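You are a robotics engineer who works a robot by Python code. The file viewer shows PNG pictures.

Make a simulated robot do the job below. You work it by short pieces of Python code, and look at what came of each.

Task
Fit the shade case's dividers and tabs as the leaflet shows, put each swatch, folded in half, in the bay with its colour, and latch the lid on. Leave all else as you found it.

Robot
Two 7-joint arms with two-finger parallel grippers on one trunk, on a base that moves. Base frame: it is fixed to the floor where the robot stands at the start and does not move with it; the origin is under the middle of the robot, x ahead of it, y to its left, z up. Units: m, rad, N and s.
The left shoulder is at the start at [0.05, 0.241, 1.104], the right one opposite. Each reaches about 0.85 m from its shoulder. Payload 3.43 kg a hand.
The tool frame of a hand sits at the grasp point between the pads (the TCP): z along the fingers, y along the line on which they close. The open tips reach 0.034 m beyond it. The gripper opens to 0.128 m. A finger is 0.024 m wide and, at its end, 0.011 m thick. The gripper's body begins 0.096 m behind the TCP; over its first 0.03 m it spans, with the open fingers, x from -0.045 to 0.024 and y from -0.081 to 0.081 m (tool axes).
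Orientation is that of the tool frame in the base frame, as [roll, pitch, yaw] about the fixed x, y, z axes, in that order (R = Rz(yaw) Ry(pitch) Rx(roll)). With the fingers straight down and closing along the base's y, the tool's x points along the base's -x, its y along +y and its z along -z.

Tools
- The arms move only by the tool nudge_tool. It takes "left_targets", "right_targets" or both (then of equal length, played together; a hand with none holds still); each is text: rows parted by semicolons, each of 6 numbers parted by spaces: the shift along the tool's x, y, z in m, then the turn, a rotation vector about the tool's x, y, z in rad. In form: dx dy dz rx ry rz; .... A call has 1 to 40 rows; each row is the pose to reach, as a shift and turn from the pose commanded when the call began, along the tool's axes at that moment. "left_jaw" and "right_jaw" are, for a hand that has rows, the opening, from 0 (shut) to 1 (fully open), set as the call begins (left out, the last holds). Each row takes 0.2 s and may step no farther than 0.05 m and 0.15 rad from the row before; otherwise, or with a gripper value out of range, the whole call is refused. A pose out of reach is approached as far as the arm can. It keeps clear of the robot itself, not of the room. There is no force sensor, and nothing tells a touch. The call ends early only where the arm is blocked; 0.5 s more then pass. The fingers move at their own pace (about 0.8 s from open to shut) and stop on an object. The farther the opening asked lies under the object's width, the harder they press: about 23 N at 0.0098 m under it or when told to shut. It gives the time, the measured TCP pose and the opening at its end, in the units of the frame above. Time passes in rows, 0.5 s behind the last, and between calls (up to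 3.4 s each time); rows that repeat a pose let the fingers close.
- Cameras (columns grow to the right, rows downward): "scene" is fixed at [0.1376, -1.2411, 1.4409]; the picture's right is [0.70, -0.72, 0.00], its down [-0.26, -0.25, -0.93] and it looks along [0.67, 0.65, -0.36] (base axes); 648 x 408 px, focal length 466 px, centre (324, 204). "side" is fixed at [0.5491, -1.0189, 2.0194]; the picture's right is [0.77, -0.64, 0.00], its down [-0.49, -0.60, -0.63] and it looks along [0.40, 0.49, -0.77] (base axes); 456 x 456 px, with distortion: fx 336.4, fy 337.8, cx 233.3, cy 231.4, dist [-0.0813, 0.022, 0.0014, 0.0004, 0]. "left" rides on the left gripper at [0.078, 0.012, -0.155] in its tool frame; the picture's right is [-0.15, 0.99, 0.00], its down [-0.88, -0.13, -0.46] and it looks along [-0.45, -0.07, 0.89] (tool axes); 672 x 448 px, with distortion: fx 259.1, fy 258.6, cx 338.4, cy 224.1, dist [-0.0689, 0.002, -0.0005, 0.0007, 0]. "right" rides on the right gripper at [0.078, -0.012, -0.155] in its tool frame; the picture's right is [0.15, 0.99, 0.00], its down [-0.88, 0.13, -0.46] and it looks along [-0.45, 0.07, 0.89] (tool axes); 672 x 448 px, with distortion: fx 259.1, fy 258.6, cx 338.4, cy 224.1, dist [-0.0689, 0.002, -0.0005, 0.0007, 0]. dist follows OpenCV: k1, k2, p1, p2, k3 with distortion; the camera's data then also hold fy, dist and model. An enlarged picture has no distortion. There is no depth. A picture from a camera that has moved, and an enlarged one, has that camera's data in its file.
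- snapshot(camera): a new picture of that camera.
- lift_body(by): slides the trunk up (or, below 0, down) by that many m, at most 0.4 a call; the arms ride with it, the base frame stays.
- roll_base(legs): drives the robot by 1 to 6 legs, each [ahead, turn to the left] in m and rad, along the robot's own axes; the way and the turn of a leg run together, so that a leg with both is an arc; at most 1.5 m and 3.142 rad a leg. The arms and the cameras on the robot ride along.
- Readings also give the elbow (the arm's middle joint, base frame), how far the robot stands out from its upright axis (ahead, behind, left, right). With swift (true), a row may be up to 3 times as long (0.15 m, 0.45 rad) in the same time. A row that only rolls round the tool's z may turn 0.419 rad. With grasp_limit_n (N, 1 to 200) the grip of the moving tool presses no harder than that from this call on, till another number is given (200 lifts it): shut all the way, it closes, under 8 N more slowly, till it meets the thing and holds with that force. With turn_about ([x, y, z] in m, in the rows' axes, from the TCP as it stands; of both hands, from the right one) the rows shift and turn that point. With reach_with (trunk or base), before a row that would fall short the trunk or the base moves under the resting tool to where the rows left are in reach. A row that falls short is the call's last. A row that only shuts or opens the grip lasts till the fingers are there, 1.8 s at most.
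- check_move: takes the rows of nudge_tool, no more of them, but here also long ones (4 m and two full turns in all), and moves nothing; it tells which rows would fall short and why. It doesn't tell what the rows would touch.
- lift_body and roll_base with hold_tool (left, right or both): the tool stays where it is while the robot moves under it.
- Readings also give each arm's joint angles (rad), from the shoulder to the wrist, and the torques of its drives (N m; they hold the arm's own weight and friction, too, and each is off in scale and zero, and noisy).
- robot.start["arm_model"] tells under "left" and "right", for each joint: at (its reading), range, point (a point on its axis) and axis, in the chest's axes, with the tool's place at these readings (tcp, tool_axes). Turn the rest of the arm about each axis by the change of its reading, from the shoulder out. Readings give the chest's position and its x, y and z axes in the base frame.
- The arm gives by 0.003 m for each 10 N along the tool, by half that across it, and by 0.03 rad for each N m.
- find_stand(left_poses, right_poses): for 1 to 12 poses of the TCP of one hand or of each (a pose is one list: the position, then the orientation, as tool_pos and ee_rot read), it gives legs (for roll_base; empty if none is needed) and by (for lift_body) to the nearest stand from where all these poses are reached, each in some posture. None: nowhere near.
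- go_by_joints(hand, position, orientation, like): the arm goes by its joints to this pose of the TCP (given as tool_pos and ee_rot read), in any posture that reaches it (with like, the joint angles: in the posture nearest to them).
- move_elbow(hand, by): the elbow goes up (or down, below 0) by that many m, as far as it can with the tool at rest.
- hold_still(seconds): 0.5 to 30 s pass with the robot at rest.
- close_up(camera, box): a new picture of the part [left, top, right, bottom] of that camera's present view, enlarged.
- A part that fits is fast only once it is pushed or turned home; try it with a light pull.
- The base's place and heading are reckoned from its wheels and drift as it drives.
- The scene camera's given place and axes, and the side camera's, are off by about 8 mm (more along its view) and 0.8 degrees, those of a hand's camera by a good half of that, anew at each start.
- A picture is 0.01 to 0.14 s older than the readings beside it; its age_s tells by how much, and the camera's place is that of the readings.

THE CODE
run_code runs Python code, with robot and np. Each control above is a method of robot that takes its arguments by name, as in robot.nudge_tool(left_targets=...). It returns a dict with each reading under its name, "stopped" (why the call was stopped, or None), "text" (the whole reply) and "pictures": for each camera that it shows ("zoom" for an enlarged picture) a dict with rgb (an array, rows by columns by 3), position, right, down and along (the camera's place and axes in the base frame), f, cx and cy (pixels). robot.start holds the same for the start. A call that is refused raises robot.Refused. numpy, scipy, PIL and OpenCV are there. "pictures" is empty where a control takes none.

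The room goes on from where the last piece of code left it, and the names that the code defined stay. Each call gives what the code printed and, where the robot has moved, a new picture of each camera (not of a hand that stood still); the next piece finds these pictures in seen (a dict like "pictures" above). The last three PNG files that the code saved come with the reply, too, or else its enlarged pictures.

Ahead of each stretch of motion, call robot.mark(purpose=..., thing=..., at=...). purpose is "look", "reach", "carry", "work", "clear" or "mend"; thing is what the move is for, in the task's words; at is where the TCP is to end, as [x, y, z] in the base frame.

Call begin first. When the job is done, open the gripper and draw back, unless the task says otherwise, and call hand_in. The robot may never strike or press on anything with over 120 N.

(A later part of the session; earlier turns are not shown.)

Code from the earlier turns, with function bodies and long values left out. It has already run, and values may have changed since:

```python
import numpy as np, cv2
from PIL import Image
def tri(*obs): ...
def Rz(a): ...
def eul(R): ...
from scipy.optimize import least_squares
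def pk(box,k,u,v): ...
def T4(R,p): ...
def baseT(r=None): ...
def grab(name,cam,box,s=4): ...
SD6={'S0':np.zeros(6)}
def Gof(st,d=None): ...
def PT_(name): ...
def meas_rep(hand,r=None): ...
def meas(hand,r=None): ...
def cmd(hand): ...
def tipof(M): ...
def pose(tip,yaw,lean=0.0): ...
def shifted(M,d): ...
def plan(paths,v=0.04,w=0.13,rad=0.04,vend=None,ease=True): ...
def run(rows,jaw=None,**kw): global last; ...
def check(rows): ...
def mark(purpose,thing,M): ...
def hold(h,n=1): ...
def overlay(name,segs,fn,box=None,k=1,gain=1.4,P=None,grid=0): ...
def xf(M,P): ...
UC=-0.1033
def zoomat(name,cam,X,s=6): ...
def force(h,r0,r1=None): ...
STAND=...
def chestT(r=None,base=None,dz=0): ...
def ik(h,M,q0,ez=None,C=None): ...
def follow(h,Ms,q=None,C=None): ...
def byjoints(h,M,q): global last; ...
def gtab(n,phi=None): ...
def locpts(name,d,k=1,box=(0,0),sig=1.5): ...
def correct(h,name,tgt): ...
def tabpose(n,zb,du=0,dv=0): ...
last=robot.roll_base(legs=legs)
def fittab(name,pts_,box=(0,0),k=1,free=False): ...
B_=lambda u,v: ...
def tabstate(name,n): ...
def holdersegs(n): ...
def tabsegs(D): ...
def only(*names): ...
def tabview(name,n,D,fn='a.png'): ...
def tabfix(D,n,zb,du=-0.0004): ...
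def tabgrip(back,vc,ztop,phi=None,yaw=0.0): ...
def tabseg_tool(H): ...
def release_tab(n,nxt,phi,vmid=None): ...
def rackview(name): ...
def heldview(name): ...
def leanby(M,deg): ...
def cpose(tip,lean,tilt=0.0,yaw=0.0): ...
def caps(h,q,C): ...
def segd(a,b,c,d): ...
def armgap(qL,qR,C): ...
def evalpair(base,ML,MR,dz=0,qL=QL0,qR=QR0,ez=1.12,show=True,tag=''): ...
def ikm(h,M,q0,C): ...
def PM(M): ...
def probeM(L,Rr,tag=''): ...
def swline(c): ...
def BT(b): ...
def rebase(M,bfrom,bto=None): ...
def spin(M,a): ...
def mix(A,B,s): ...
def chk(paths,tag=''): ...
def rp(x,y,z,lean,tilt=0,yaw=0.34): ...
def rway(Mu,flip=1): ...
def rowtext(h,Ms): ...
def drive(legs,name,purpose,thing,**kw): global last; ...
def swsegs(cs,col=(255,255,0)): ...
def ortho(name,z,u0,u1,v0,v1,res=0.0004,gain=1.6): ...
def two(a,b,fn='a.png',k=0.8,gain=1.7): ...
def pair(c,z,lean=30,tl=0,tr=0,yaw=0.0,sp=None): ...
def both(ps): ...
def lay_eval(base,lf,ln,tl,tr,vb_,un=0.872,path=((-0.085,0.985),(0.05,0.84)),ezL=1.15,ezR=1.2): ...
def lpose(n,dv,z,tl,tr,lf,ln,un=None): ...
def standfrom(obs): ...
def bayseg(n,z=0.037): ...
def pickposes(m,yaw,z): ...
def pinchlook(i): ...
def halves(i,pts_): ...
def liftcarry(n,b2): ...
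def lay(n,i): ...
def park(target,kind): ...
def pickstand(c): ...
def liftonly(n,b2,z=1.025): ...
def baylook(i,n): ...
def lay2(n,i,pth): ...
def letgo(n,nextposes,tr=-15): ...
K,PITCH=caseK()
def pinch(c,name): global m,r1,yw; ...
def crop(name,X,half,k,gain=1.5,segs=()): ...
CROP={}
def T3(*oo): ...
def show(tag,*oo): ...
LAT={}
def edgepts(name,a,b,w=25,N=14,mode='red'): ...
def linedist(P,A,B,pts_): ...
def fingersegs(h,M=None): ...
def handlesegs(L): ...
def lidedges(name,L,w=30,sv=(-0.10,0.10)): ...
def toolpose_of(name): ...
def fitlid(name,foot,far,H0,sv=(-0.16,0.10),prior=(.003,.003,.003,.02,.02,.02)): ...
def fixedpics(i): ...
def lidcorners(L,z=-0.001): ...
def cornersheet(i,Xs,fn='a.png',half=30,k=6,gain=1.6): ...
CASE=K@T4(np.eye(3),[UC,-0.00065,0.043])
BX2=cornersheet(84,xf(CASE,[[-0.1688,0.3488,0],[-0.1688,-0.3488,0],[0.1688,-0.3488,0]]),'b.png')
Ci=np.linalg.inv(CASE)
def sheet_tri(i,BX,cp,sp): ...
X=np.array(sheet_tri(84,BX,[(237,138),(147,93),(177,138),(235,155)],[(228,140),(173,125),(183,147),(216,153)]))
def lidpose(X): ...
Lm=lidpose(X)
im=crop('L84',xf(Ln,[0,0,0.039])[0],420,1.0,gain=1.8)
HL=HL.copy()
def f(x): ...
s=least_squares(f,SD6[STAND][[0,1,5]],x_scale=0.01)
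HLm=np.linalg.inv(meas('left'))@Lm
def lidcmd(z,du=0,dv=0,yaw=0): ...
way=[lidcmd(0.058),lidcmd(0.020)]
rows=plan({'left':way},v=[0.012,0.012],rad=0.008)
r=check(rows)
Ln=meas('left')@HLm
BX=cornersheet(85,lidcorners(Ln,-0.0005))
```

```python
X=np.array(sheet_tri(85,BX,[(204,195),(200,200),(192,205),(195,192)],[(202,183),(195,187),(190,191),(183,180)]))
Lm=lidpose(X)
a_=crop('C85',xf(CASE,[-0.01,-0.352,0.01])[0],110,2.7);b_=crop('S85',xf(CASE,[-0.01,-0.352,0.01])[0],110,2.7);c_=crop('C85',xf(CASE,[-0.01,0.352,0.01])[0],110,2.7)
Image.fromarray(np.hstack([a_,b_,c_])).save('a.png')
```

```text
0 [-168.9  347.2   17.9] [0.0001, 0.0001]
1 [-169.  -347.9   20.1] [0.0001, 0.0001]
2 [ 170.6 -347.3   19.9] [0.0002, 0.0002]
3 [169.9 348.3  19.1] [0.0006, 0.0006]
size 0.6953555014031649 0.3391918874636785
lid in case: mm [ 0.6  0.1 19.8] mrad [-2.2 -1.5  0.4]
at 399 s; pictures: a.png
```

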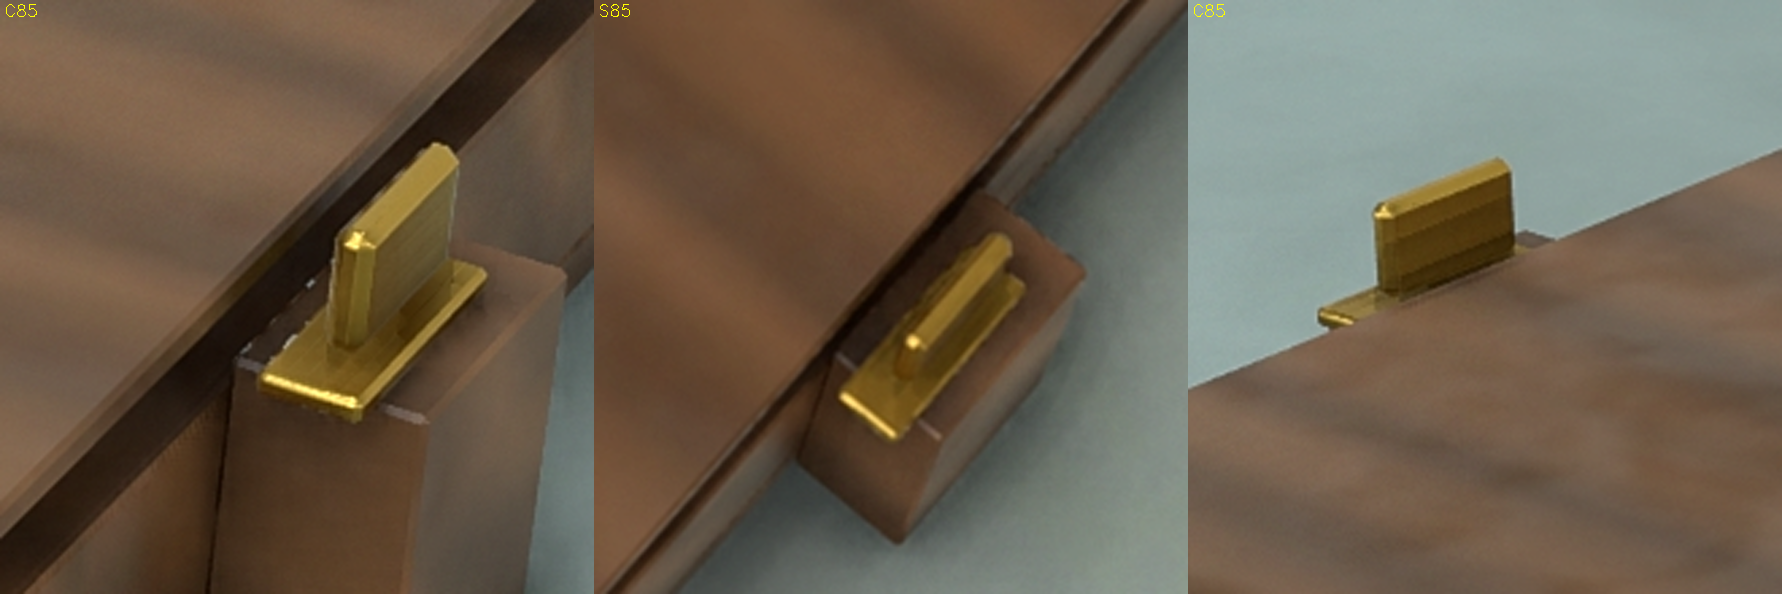

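```python
c0=shifted(cmd('left'),[-0.0006,0,0]);r1=last
mark('carry','lid',shifted(c0,[0,0,-0.014]))
run({'left':[shifted(c0,[0,0,-z]) for z in(0.003,0.006,0.009,0.012,0.015,0.018,0.020)]});print('force',force('left',r1))
fixedpics(86);Ln=meas('left')@HLm;print('by the arm',np.round(1000*(Ci@Ln)[:3,3],1),np.round(1000*eul((Ci@Ln)[:3,:3]),1))
BX=cornersheet(86,lidcorners(CASE@T4(np.eye(3),[0,0,0.006]),-0.0005))
a_=crop('C86',xf(CASE,[-0.01,-0.352,0.01])[0],110,2.7);b_=crop('S86',xf(CASE,[-0.01,-0.352,0.01])[0],110,2.7);c_=crop('C86',xf(CASE,[-0.01,0.352,0.01])[0],110,2.7)
Image.fromarray(np.hstack([a_,b_,c_])).save('b.png')
```

```text
rows 7 t 400.8 stopped None ["left joints allow a turn about the tool's z of: [2.443, -3.491]"]
left tip [ 0.9841 -0.5437  0.8957] err [-1.1923  0.3124  8.1952] rot [-6.3681 -6.7288 -0.6277] gap 0.0099 
   q [1.007, 1.702, -0.902, 1.131, -1.56, 1.693, -0.55] elbow [ 0.8121 -0.3014  1.1251] 
   tq [0.2, 5.13, 2.83, -0.19, 0.68, -0.33, 0.03]
force [ -1.7  -0.8 -14.9]
C86 (1200, 2040, 3)
S86 (1158, 1377, 3)
by the arm [-1.5  0.   8.2] [-6.4 -6.7 -0.6]
at 401 s; pictures: scene, left, side, a.png, b.png
```

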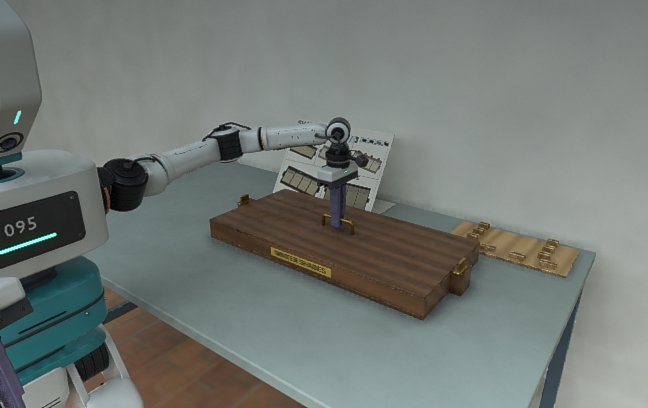

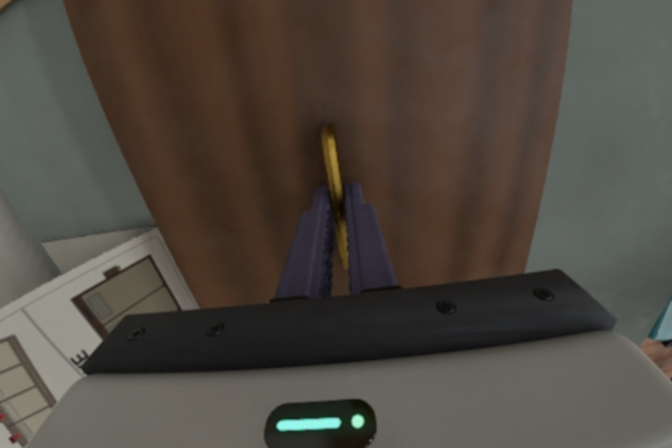

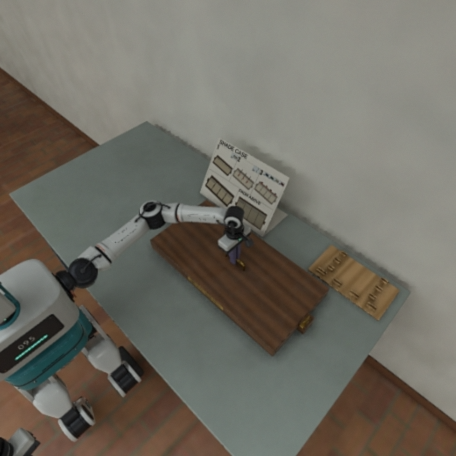

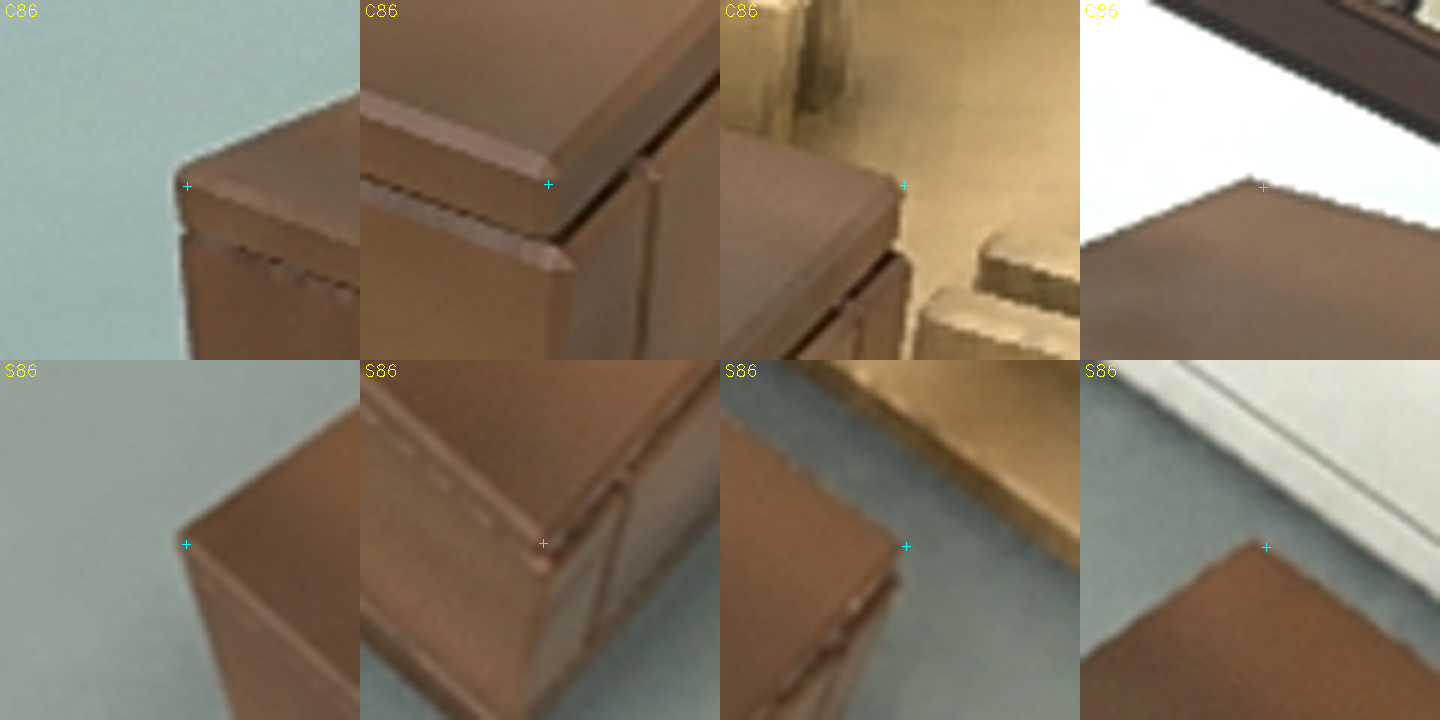

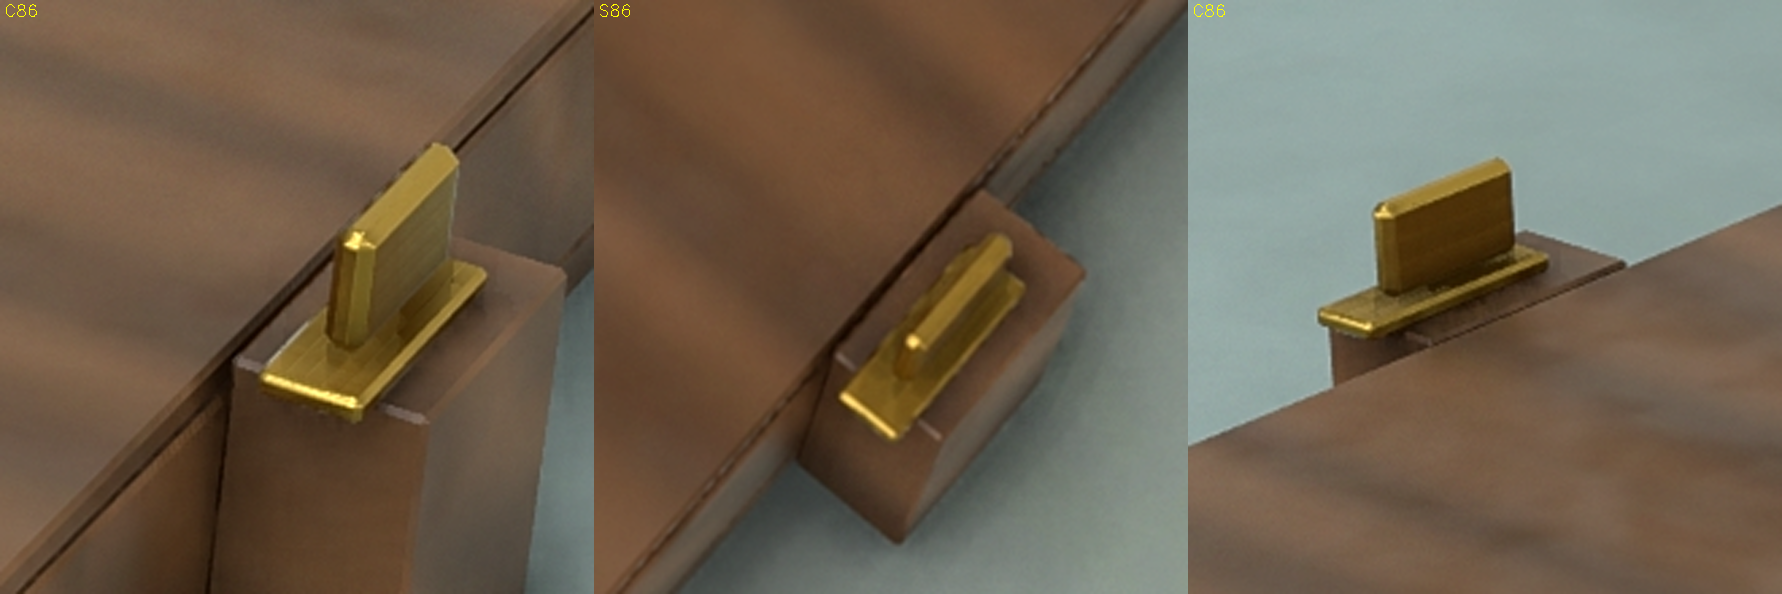

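```python
yC=eul(CASE[:3,:3])[2]
PIV={'L':np.array([0.0,0.3638]),'R':np.array([0.0,-0.3638])}
def latpose(s,ang,z,off=-0.005):
    """ang: turn of the button from open (rad, + is anticlockwise); z: tips above the rim"""
    p=PIV[s]+off*np.array([np.cos(ang),np.sin(ang)]);return CASE@pose([p[0],p[1],z],np.pi+ang,0)
c1=shifted(cmd('left'),[0,0,0.007])
hov=latpose('L',0,0.052)
way=[shifted(c1,[0,0,0.052]),shifted(mix(c1,hov,0.75),[0,0,0.025]),hov]
rows=plan({'left':way},v=[0.022,0.04,0.03],w=0.13,rad=0.03)
for M,a in list(zip(rows['left'],follow('left',rows['left'])))[::2]: print(np.round(tipof(M),3),np.round(a[0],2),round(a[1][2],3),round(a[2],1))
r=chk({'left':[c1]+rows['left']+[latpose('L',a,0.0145) for a in np.linspace(0,np.pi/2,5)]})
if 'every row' in r['text']:
    mark('clear','lid',way[0]);run({'left':[c1]},jaw=0.026)
    mark('reach','left latch',hov);run(rows)
    grab('L87','left',[130,20,560,300],5);fixedpics(87)
    def latsegs(s,ang=0):
        M=CASE@T4(Rz(ang),[*PIV[s],0])
        return [(xf(M,[[-0.0365,-.008,.011],[-0.0365,.008,.011],[.013,.008,.011],[.013,-.008,.011],[-0.0365,-.008,.011]]),(0,255,255)),(xf(M,[[-0.025,0,0.0308],[0.008,0,0.0308]]),(255,0,255))]
    lidseg=[(np.vstack([lidcorners(CASE@T4(np.eye(3),[0,0,0.007]))]*2)[:5],(255,255,0))]
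    overlay('L87',latsegs('L')+lidseg,'a.png',k=0.65,gain=1.7)
    BX=cornersheet(87,lidcorners(CASE@T4(np.eye(3),[0,0,0.006]),-0.0005),'b.png')
```

```text
[ 0.985 -0.544  0.895] [ 1.01  1.69 -0.89  1.12 -1.57  1.71 -0.56] 1.125 0.0
[ 0.985 -0.542  0.931] [ 1.06  1.66 -0.77  1.08 -1.67  1.85 -0.57] 1.122 0.0
[ 0.984 -0.492  0.946] [ 1.1   1.83 -0.89  1.19 -1.54  1.82 -0.38] 1.143 0.0
[ 0.983 -0.435  0.946] [ 1.16  2.01 -1.05  1.3  -1.45  1.76 -0.18] 1.157 0.0
[ 0.982 -0.377  0.945] [ 1.22  2.15 -1.15  1.36 -1.41  1.73 -0.02] 1.164 0.0
[ 0.981 -0.319  0.945] [ 1.26  2.28 -1.21  1.39 -1.39  1.72  0.12] 1.167 0.0
[ 0.98  -0.262  0.942] [ 1.29  2.39 -1.27  1.38 -1.39  1.71  0.24] 1.167 0.0
[ 0.979 -0.205  0.933] [ 1.33  2.48 -1.34  1.34 -1.4   1.69  0.35] 1.163 0.0
[ 0.979 -0.181  0.928] [ 1.34  2.51 -1.36  1.31 -1.41  1.68  0.39] 1.161 0.0
 every row is in reach
rows 1 t 402.2 stopped None ["left joints allow a turn about the tool's z of: [2.443, -3.491]"]
left tip [ 0.9838 -0.5439  0.8955] err [-1.2685 -0.0802  0.9952] rot [ 1.6116 -1.6922  1.3715] gap 0.0257 
   q [1.007, 1.693, -0.892, 1.121, -1.569, 1.709, -0.553] elbow [ 0.8095 -0.3065  1.1242] 
   tq [1.72, 8.13, 4.8, -1.02, 0.08, -0.31, -0.07]
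rows 17 t 406.1 stopped None ["left joints allow a turn about the tool's z of: [3.316, -2.618]"]
left tip [ 0.98   -0.179   0.9293] err [0.8578 1.7247 1.0784] rot [ 0.5926  0.0025 -0.0153] gap 0.0257 
   q [1.311, 2.519, -1.379, 1.312, -1.375, 1.66, 0.389] elbow [ 0.698  -0.0844  1.1696] 
   tq [-10.23, 2.36, 5.16, -2.01, 0.1, -0.19, 0.04]
L87 (1560, 2453, 3)
C87 (1200, 2040, 3)
S87 (1158, 1377, 3)
at 406 s; pictures: scene, left, side, a.png, b.png
```

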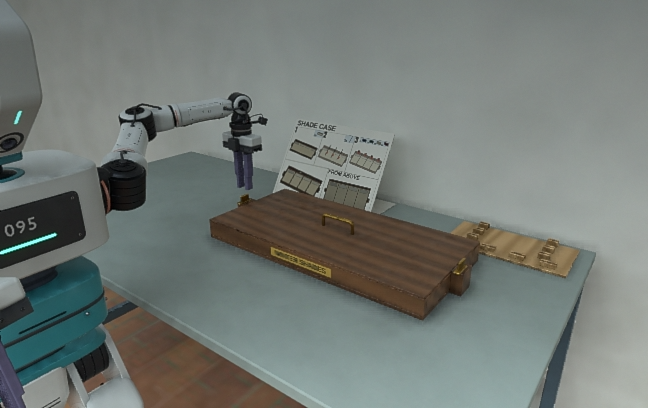

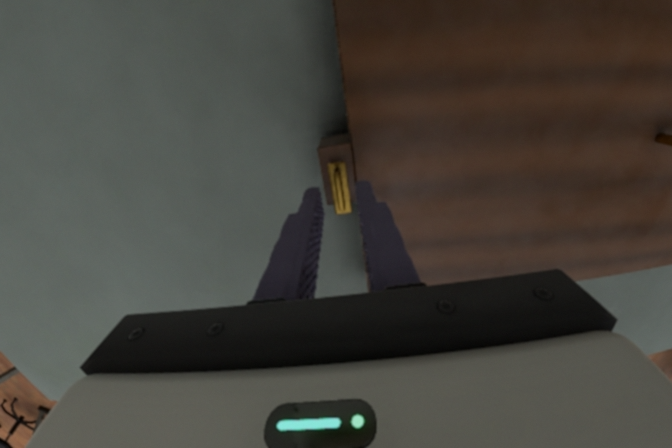

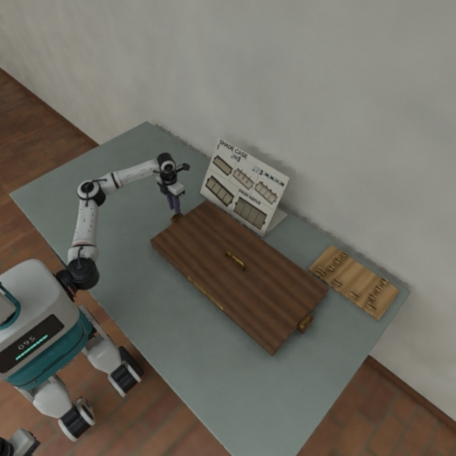

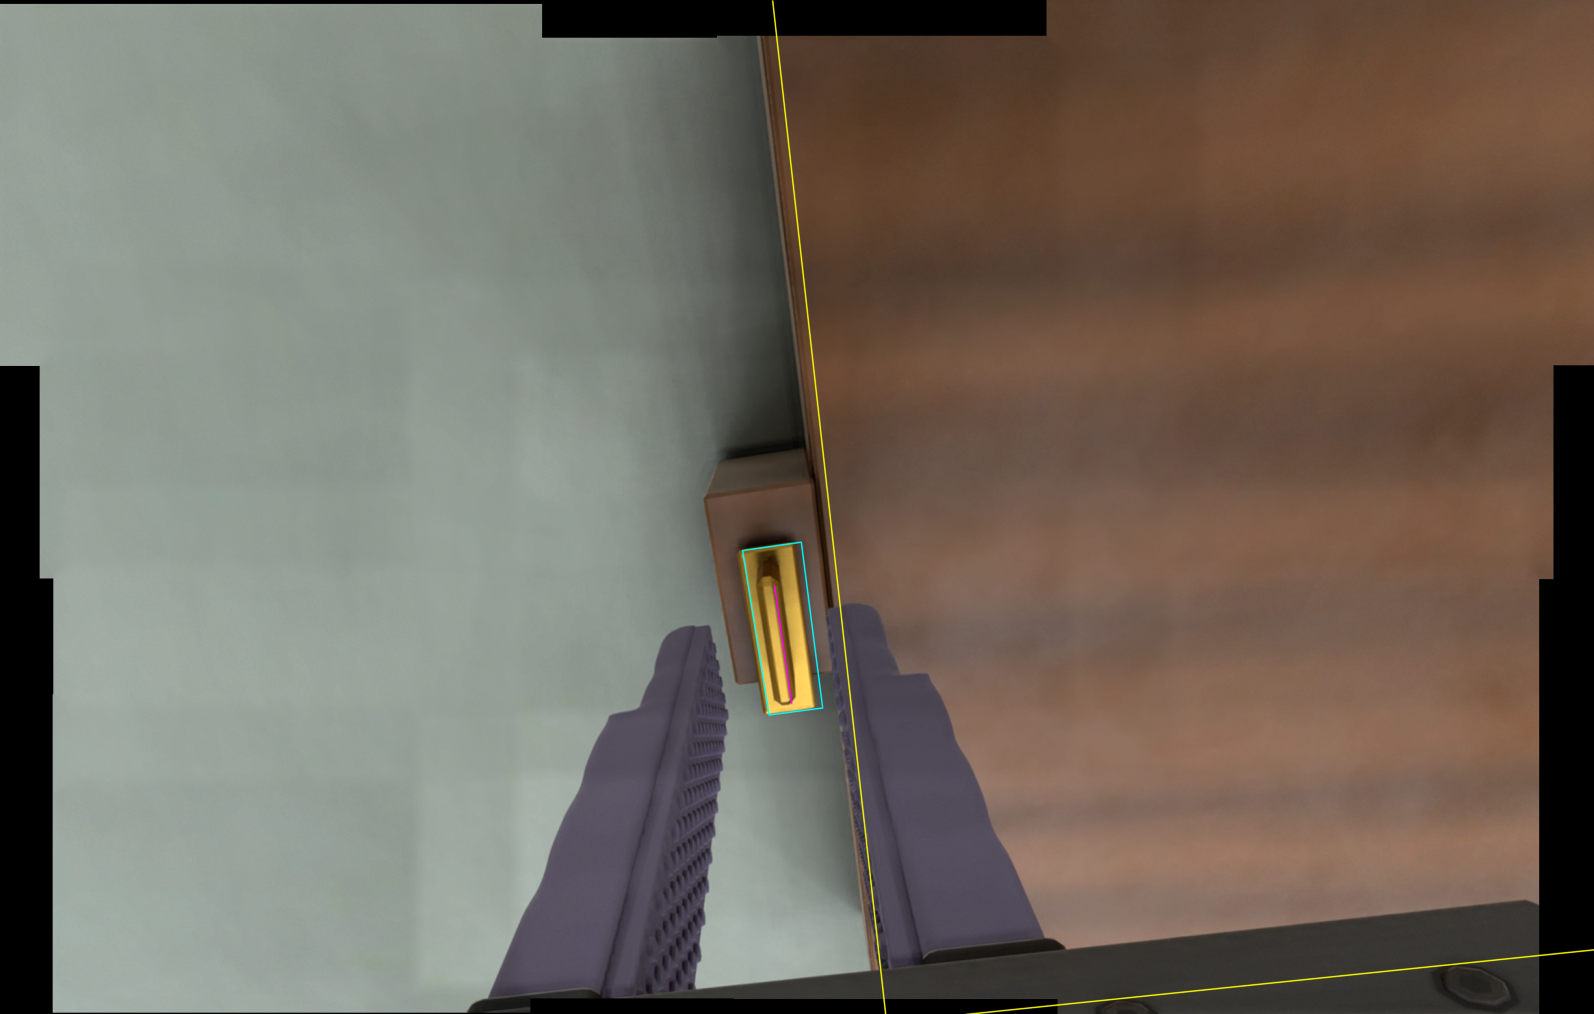

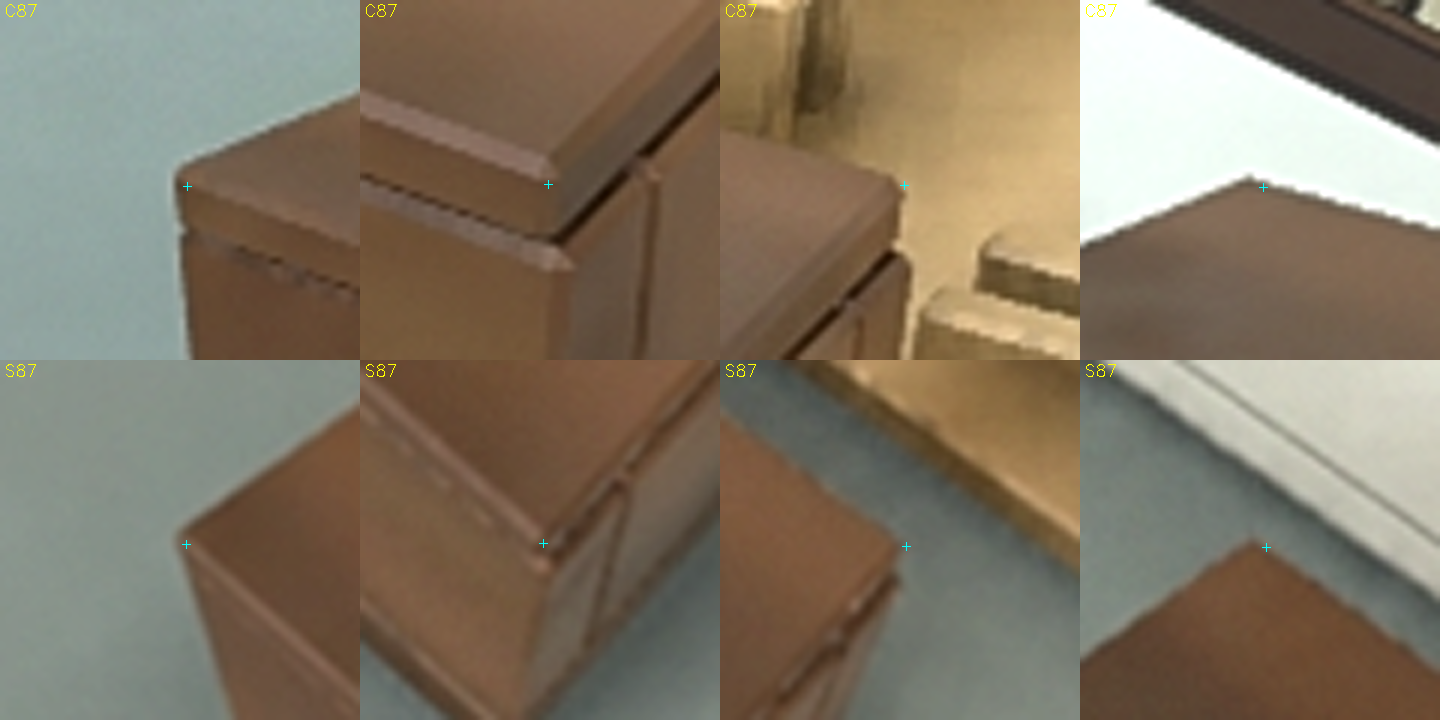

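```python
dL=np.array([0,0.0013,0]);lp=lambda a,z=0.0150:shifted(latpose('L',a,z),dL)
mark('reach','left latch',lp(0));run(plan({'left':[lp(0)]},v=0.014));r1=last
run(hold('left',3),jaw=0.0);print('grip',force('left',r1));r2=last
mark('work','left latch',lp(np.pi/2))
run({'left':[lp(a) for a in np.array([0.04,0.13,0.25,0.38,0.51,0.63,0.73,0.785])]});print('turn',force('left',r1))
grab('L88','left',[220,110,460,290],5);zoomat('Cl','scene',xf(CASE,[0,0.36,0.02])[0]);zoomat('Sl','side',xf(CASE,[0,0.36,0.02])[0])
Xl=xf(CASE,[0,0.36,0.015])[0];sg=latsegs('L',0.785)
Image.fromarray(np.hstack([crop('Cl',Xl,90,3,segs=sg),crop('Sl',Xl,90,3,segs=sg),crop('L88',Xl,270,1.0,gain=2,segs=sg)])).save('a.png')
```

```text
rows 5 t 407.4 stopped None ["left joints allow a turn about the tool's z of: [3.316, -2.618]"]
left tip [ 0.9792 -0.1781  0.8923] err [0.2058 1.2643 1.0784] rot [ 0.5798  3.0025 -0.0161] gap 0.0257 
   q [1.382, 2.519, -1.464, 1.344, -1.421, 1.602, 0.4] elbow [ 0.6941 -0.0791  1.1502] 
   tq [-9.4, 2.24, 5.32, -1.46, -0.05, -0.34, -0.02]
rows 3 t 408.6 stopped None ["left joints allow a turn about the tool's z of: [3.316, -2.618]"]
left tip [ 0.9791 -0.1787  0.8922] err [0.1106 0.7735 0.9784] rot [-1.6055  2.9932 -0.0129] gap 0.0059 
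   q [1.384, 2.519, -1.464, 1.344, -1.421, 1.6, 0.401] elbow [ 0.6941 -0.0791  1.1502] 
   tq [-10.18, 2.51, 5.22, -2.22, -0.39, -0.15, -0.04]
grip [-0.   1.4  0.8]
rows 8 t 410.5 stopped None ["left joints allow a turn about the tool's z of: [4.189, -2.967]"]
left tip [ 0.9786 -0.1829  0.8918] err [-1.8925  0.0229  0.5784] rot [ 0.4147  1.8343 -3.016 ] gap 0.0059 
   q [1.339, 2.513, -1.487, 1.34, -1.375, 1.562, 1.183] elbow [ 0.6954 -0.0828  1.1593] 
   tq [-10.4, 2.37, 5.48, -3.06, -0.55, -0.78, 0.03]
turn [2.4 1.4 0.9]
L88 (926, 1244, 3)
at 410 s; pictures: scene, left, side, a.png
```

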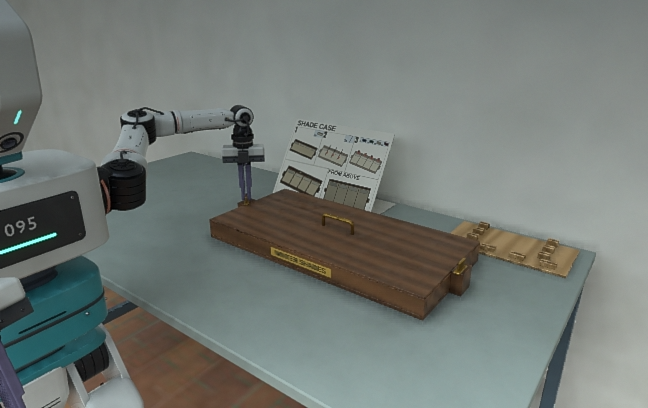

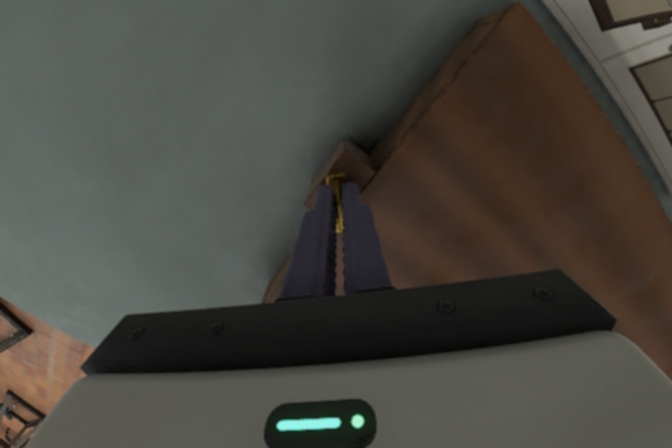

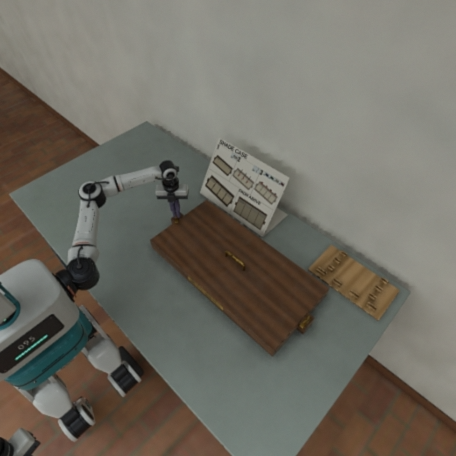

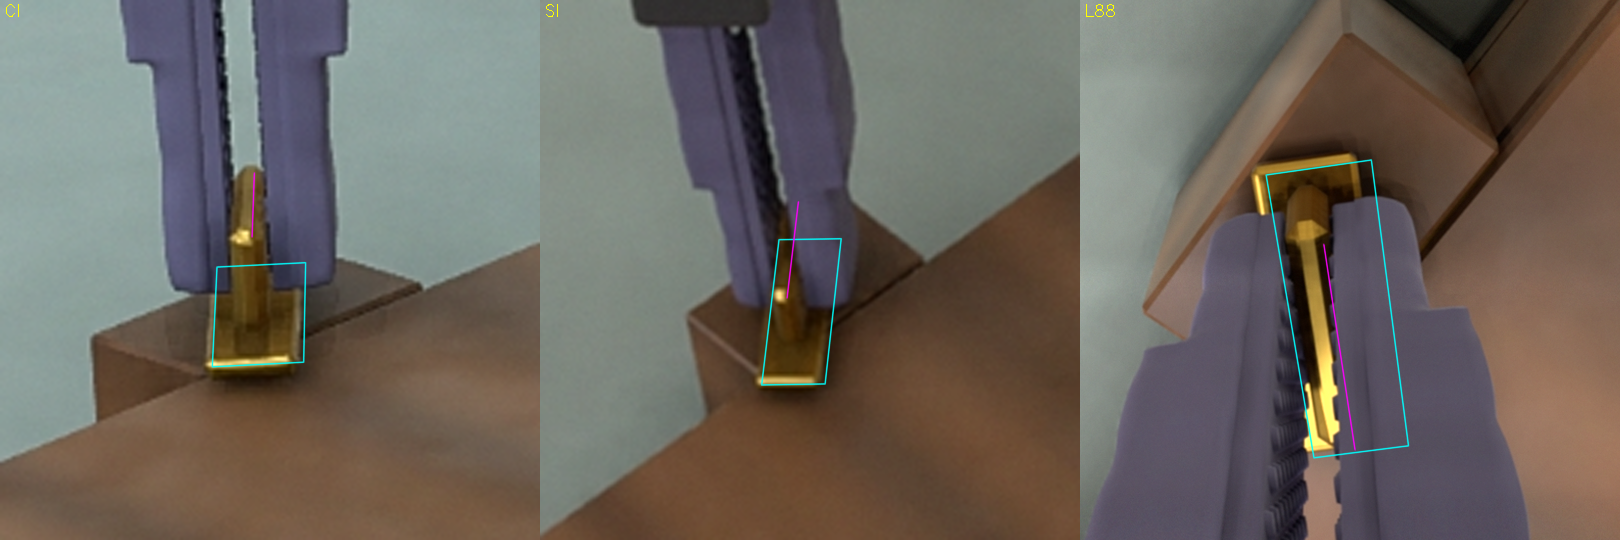

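```python
print(baseT()); print(cmd('left')); print(meas('left'))
print(lp(0.785))
print(LAT)
```

```text
[ 0.2578 -0.2705 -1.5637]
[[ 0.7044  0.7098  0.      0.9806]
 [ 0.7098 -0.7044  0.     -0.1829]
 [ 0.      0.     -1.      0.9252]
 [ 0.      0.      0.      1.    ]]
[[ 0.7065  0.7077 -0.0018  0.9787]
 [ 0.7077 -0.7065  0.0004 -0.1829]
 [-0.001  -0.0016 -1.      0.9258]
 [ 0.      0.      0.      1.    ]]
[[ 0.7044  0.7098  0.      0.9806]
 [ 0.7098 -0.7044  0.     -0.1829]
 [ 0.      0.     -1.      0.9252]
 [ 0.      0.      0.      1.    ]]
{'R postFin': array([ 0.9598, -0.8941,  0.8828]), 'R postFout': array([ 0.9602, -0.923 ,  0.883 ]), 'R postBout': array([ 1.0148, -0.9227,  0.8825]), 'R postBin': array([ 1.0157, -0.8933,  0.8811]), 'R barFin': array([ 0.9514, -0.9009,  0.8863]), 'R barFout': array([ 0.9516, -0.9162,  0.8868]), 'R barBout': array([ 1.0003, -0.916 ,  0.8868]), 'R finF': array([ 0.9635, -0.9084,  0.9064]), 'R finB': array([ 0.9955, -0.908 ,  0.9065]), 'L postBin': array([ 1.0108, -0.1947,  0.8827]), 'L postFin': array([ 0.956 , -0.1958,  0.8835]), 'L postBout': array([ 1.0107, -0.166 ,  0.8833]), 'L barFout': array([ 0.947 , -0.1739,  0.8877]), 'L barFin': array([ 0.9471, -0.1888,  0.8883]), 'L barBin': array([ 0.9964, -0.1875,  0.8873]), 'L finF': array([ 0.9591, -0.1815,  0.9076]), 'L finB': array([ 0.9915, -0.18  ,  0.9068])}
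at 410 s; pictures: none, as the robot has not moved
```

```python
angs=np.linspace(0.785,np.pi/2,8)[1:]
rows=[shifted(lp(a),[-0.0012*min(1,(i+1)/4),0,0]) for i,a in enumerate(angs)]
print(check({'left':rows}))
mark('work','left latch',rows[-1])
run({'left':rows})
print(force('left',r1)); print(meas('left')); print(last['left_joint angles'])
```

```text
7 rows: every row is in reach
{'stopped': None, 'text': 'every row is in reach', 'every row is in reach': '', 'pictures': {}}
rows 7 t 412.8 stopped None ["left joints allow a turn about the tool's z of: [4.887, -1.047]"]
left tip [ 0.9832 -0.1821  0.8911] err [ 0.3094  2.3231 -0.1216] rot [-2.0023  0.5849 -0.8122] gap 0.0059 
   q [1.292, 2.51, -1.501, 1.332, -1.328, 1.529, 1.963] elbow [ 0.6974 -0.0885  1.1689] 
   tq [-10.24, 3.05, 6.64, -2.21, 0.44, -0.04, -0.07]
[-1.7 -0.6  6.1]
[[-0.0035  1.     -0.0006  0.9832]
 [ 1.      0.0035 -0.002  -0.1821]
 [-0.002  -0.0006 -1.      0.9251]
 [ 0.      0.      0.      1.    ]]
[1.292, 2.51, -1.501, 1.332, -1.328, 1.529, 1.963]
at 413 s; pictures: scene, left, side
```

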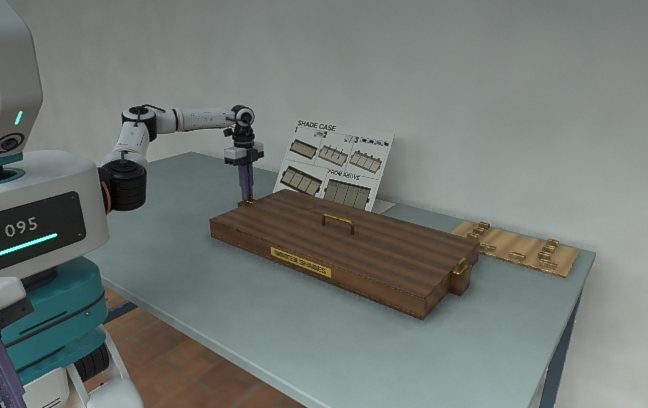

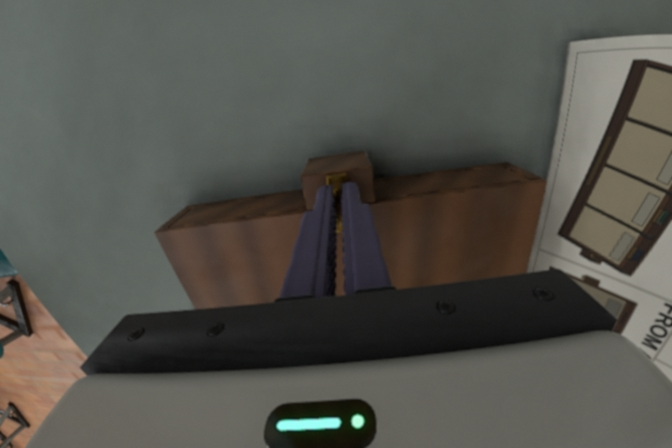

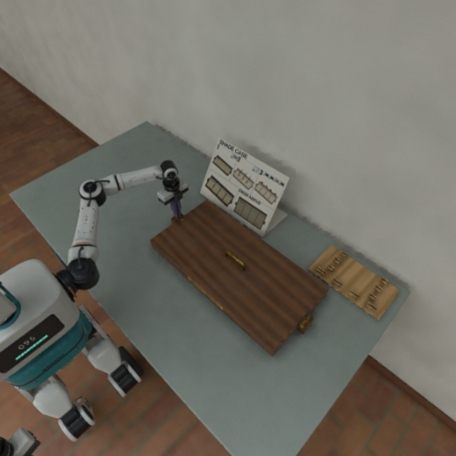

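```python
b0=np.array(baseT())
for vb in [-0.66,-0.70,-0.73,-0.76]:
    bt=np.array([b0[0]+ (b0[1]-vb)*np.cos(b0[2]),vb,b0[2]])
    Ms=[shifted(cmd('left'),[0,0,0.045]),rebase(latpose('R',0,0.08),bt),rebase(latpose('R',0,0.015),bt)]+[rebase(latpose('R',a,0.015),bt) for a in (-0.5,-1.0,-np.pi/2)]+[rebase(latpose('R',-np.pi/2,0.08),bt)]
    print(vb,np.round(bt,3),np.round(tipof(Ms[1]),3))
    try: print(chk({'left':Ms}))
    except Exception as e: print('err',e)
```

```text
-0.66 [ 0.261 -0.66  -1.564] [ 0.979 -0.519  0.956]
 every row is in reach
{'stopped': None, 'text': 'every row is in reach', 'every row is in reach': '', 'pictures': {}}
-0.7 [ 0.261 -0.7   -1.564] [ 0.979 -0.479  0.956]
 every row is in reach
{'stopped': None, 'text': 'every row is in reach', 'every row is in reach': '', 'pictures': {}}
-0.73 [ 0.261 -0.73  -1.564] [ 0.979 -0.449  0.956]
 every row is in reach
{'stopped': None, 'text': 'every row is in reach', 'every row is in reach': '', 'pictures': {}}
-0.76 [ 0.261 -0.76  -1.564] [ 0.979 -0.419  0.956]
 every row is in reach
{'stopped': None, 'text': 'every row is in reach', 'every row is in reach': '', 'pictures': {}}
at 413 s; pictures: scene, side
```

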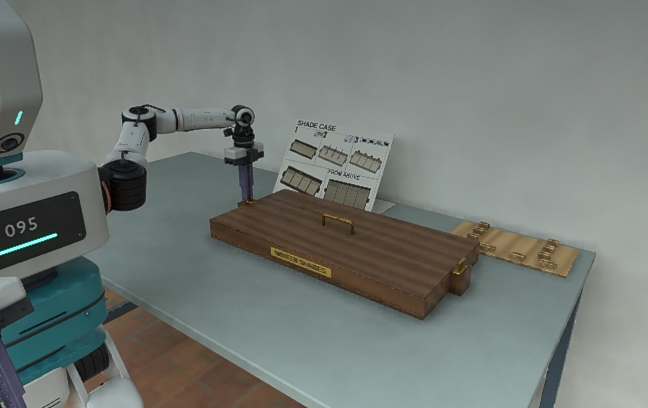

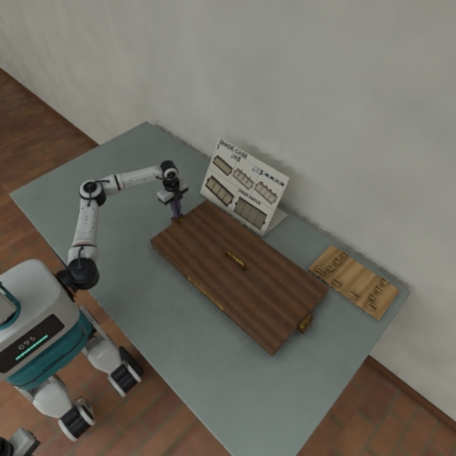

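```python
btR=np.array([0.261,-0.70,b0[2]])
HOV=rebase(latpose('R',0,0.075),btR)
c0=cmd('left')
up=shifted(c0,[0,0.001,0.04])
mark('clear','left latch',up)
run({'left':[shifted(c0,[0,0.001,0])]},jaw=0.026)
rows=plan({'left':[shifted(c0,[0,0.001,0.055]),HOV]},v=[0.025,0.04],w=0.14,rad=0.02)
print([np.round(tipof(M),3).tolist() for M in rows['left']])
print(check(rows))
mark('reach','right latch',HOV)
run(rows)
```

```text
rows 1 t 414.3 stopped None ["left joints allow a turn about the tool's z of: [4.887, -1.047]"]
left tip [ 0.9828 -0.183   0.894 ] err [-0.0584  0.4777  2.7784] rot [-2.0029  0.5829  1.1878] gap 0.0259 
   q [1.29, 2.51, -1.499, 1.33, -1.326, 1.531, 1.96] elbow [ 0.6972 -0.0897  1.1702] 
   tq [-9.12, 2.4, 5.25, -2.27, -0.06, -0.31, -0.01]
[[0.983, -0.183, 0.899], [0.983, -0.183, 0.916], [0.983, -0.186, 0.939], [0.983, -0.21, 0.947], [0.982, -0.235, 0.947], [0.982, -0.259, 0.948], [0.982, -0.284, 0.948], [0.981, -0.309, 0.948], [0.981, -0.334, 0.949], [0.981, -0.359, 0.949], [0.98, -0.383, 0.95], [0.98, -0.408, 0.95], [0.98, -0.433, 0.95], [0.979, -0.458, 0.951], [0.979, -0.473, 0.951], [0.979, -0.479, 0.951]]
16 rows: every row is in reach
{'stopped': None, 'text': 'every row is in reach', 'every row is in reach': '', 'pictures': {}}
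rows 16 t 418.0 stopped None ["left joints allow a turn about the tool's z of: [3.84, -2.094]"]
left tip [ 0.9796 -0.4785  0.9517] err [0.5012 0.4543 0.4784] rot [-2.5881 -2.0059 -4.0178] gap 0.0259 
   q [0.979, 1.923, -0.876, 1.25, -1.426, 1.749, 0.972] elbow [ 0.7951 -0.2455  1.1663] 
   tq [0.01, 7.89, 5.64, -1.99, -0.01, -0.22, 0.02]
at 418 s; pictures: scene, left, side
```

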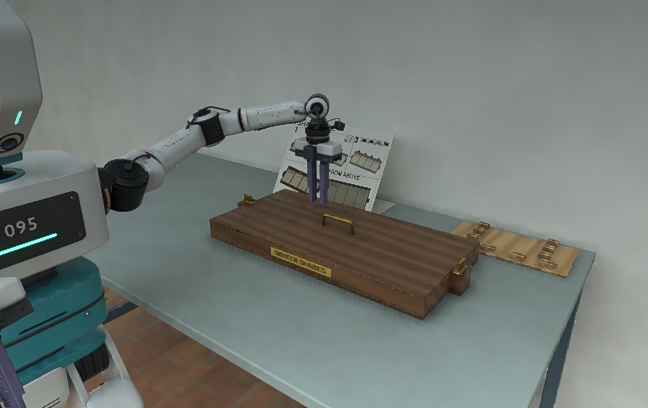

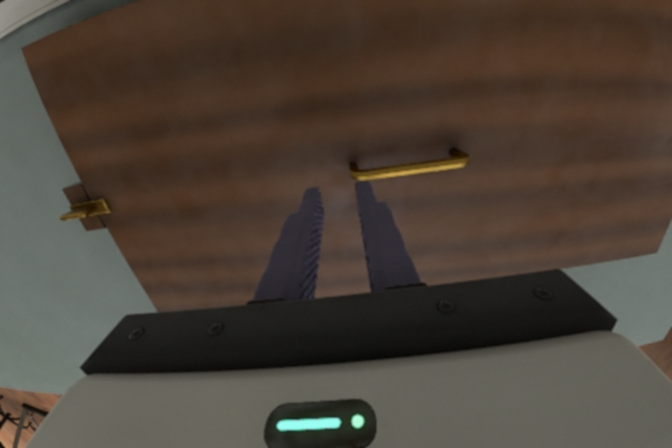

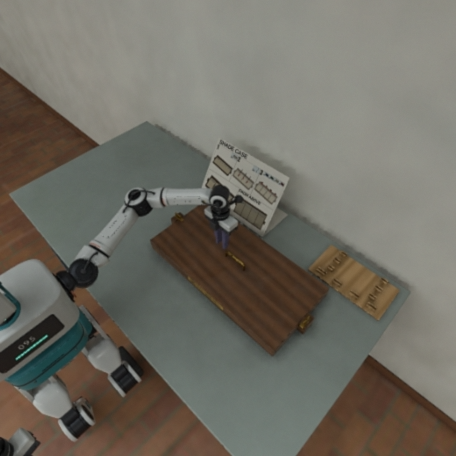

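```python
XL=xf(CASE,[[PIV['L'][0],PIV['L'][1]-0.01,0.015]])[0]
grab('LLc','left',[20,160,170,260],4)
a=overlay('LLc',[],None,k=1.5,gain=1.6); b=overlay('LLc',latsegs('L',np.pi/2),None,k=1.5,gain=1.6)
Image.fromarray(np.vstack([a,b])).save('a.png')
zoomat('LLs','side',XL); zoomat('LLsc','scene',XL)
m=np.hstack([crop('LLs',XL,80,3,1.6),crop('LLsc',XL,80,3,1.6)])
Image.fromarray(m).save('b.png')
```

```text
LLc (591, 887, 3)
at 418 s; pictures: a.png, b.png
```

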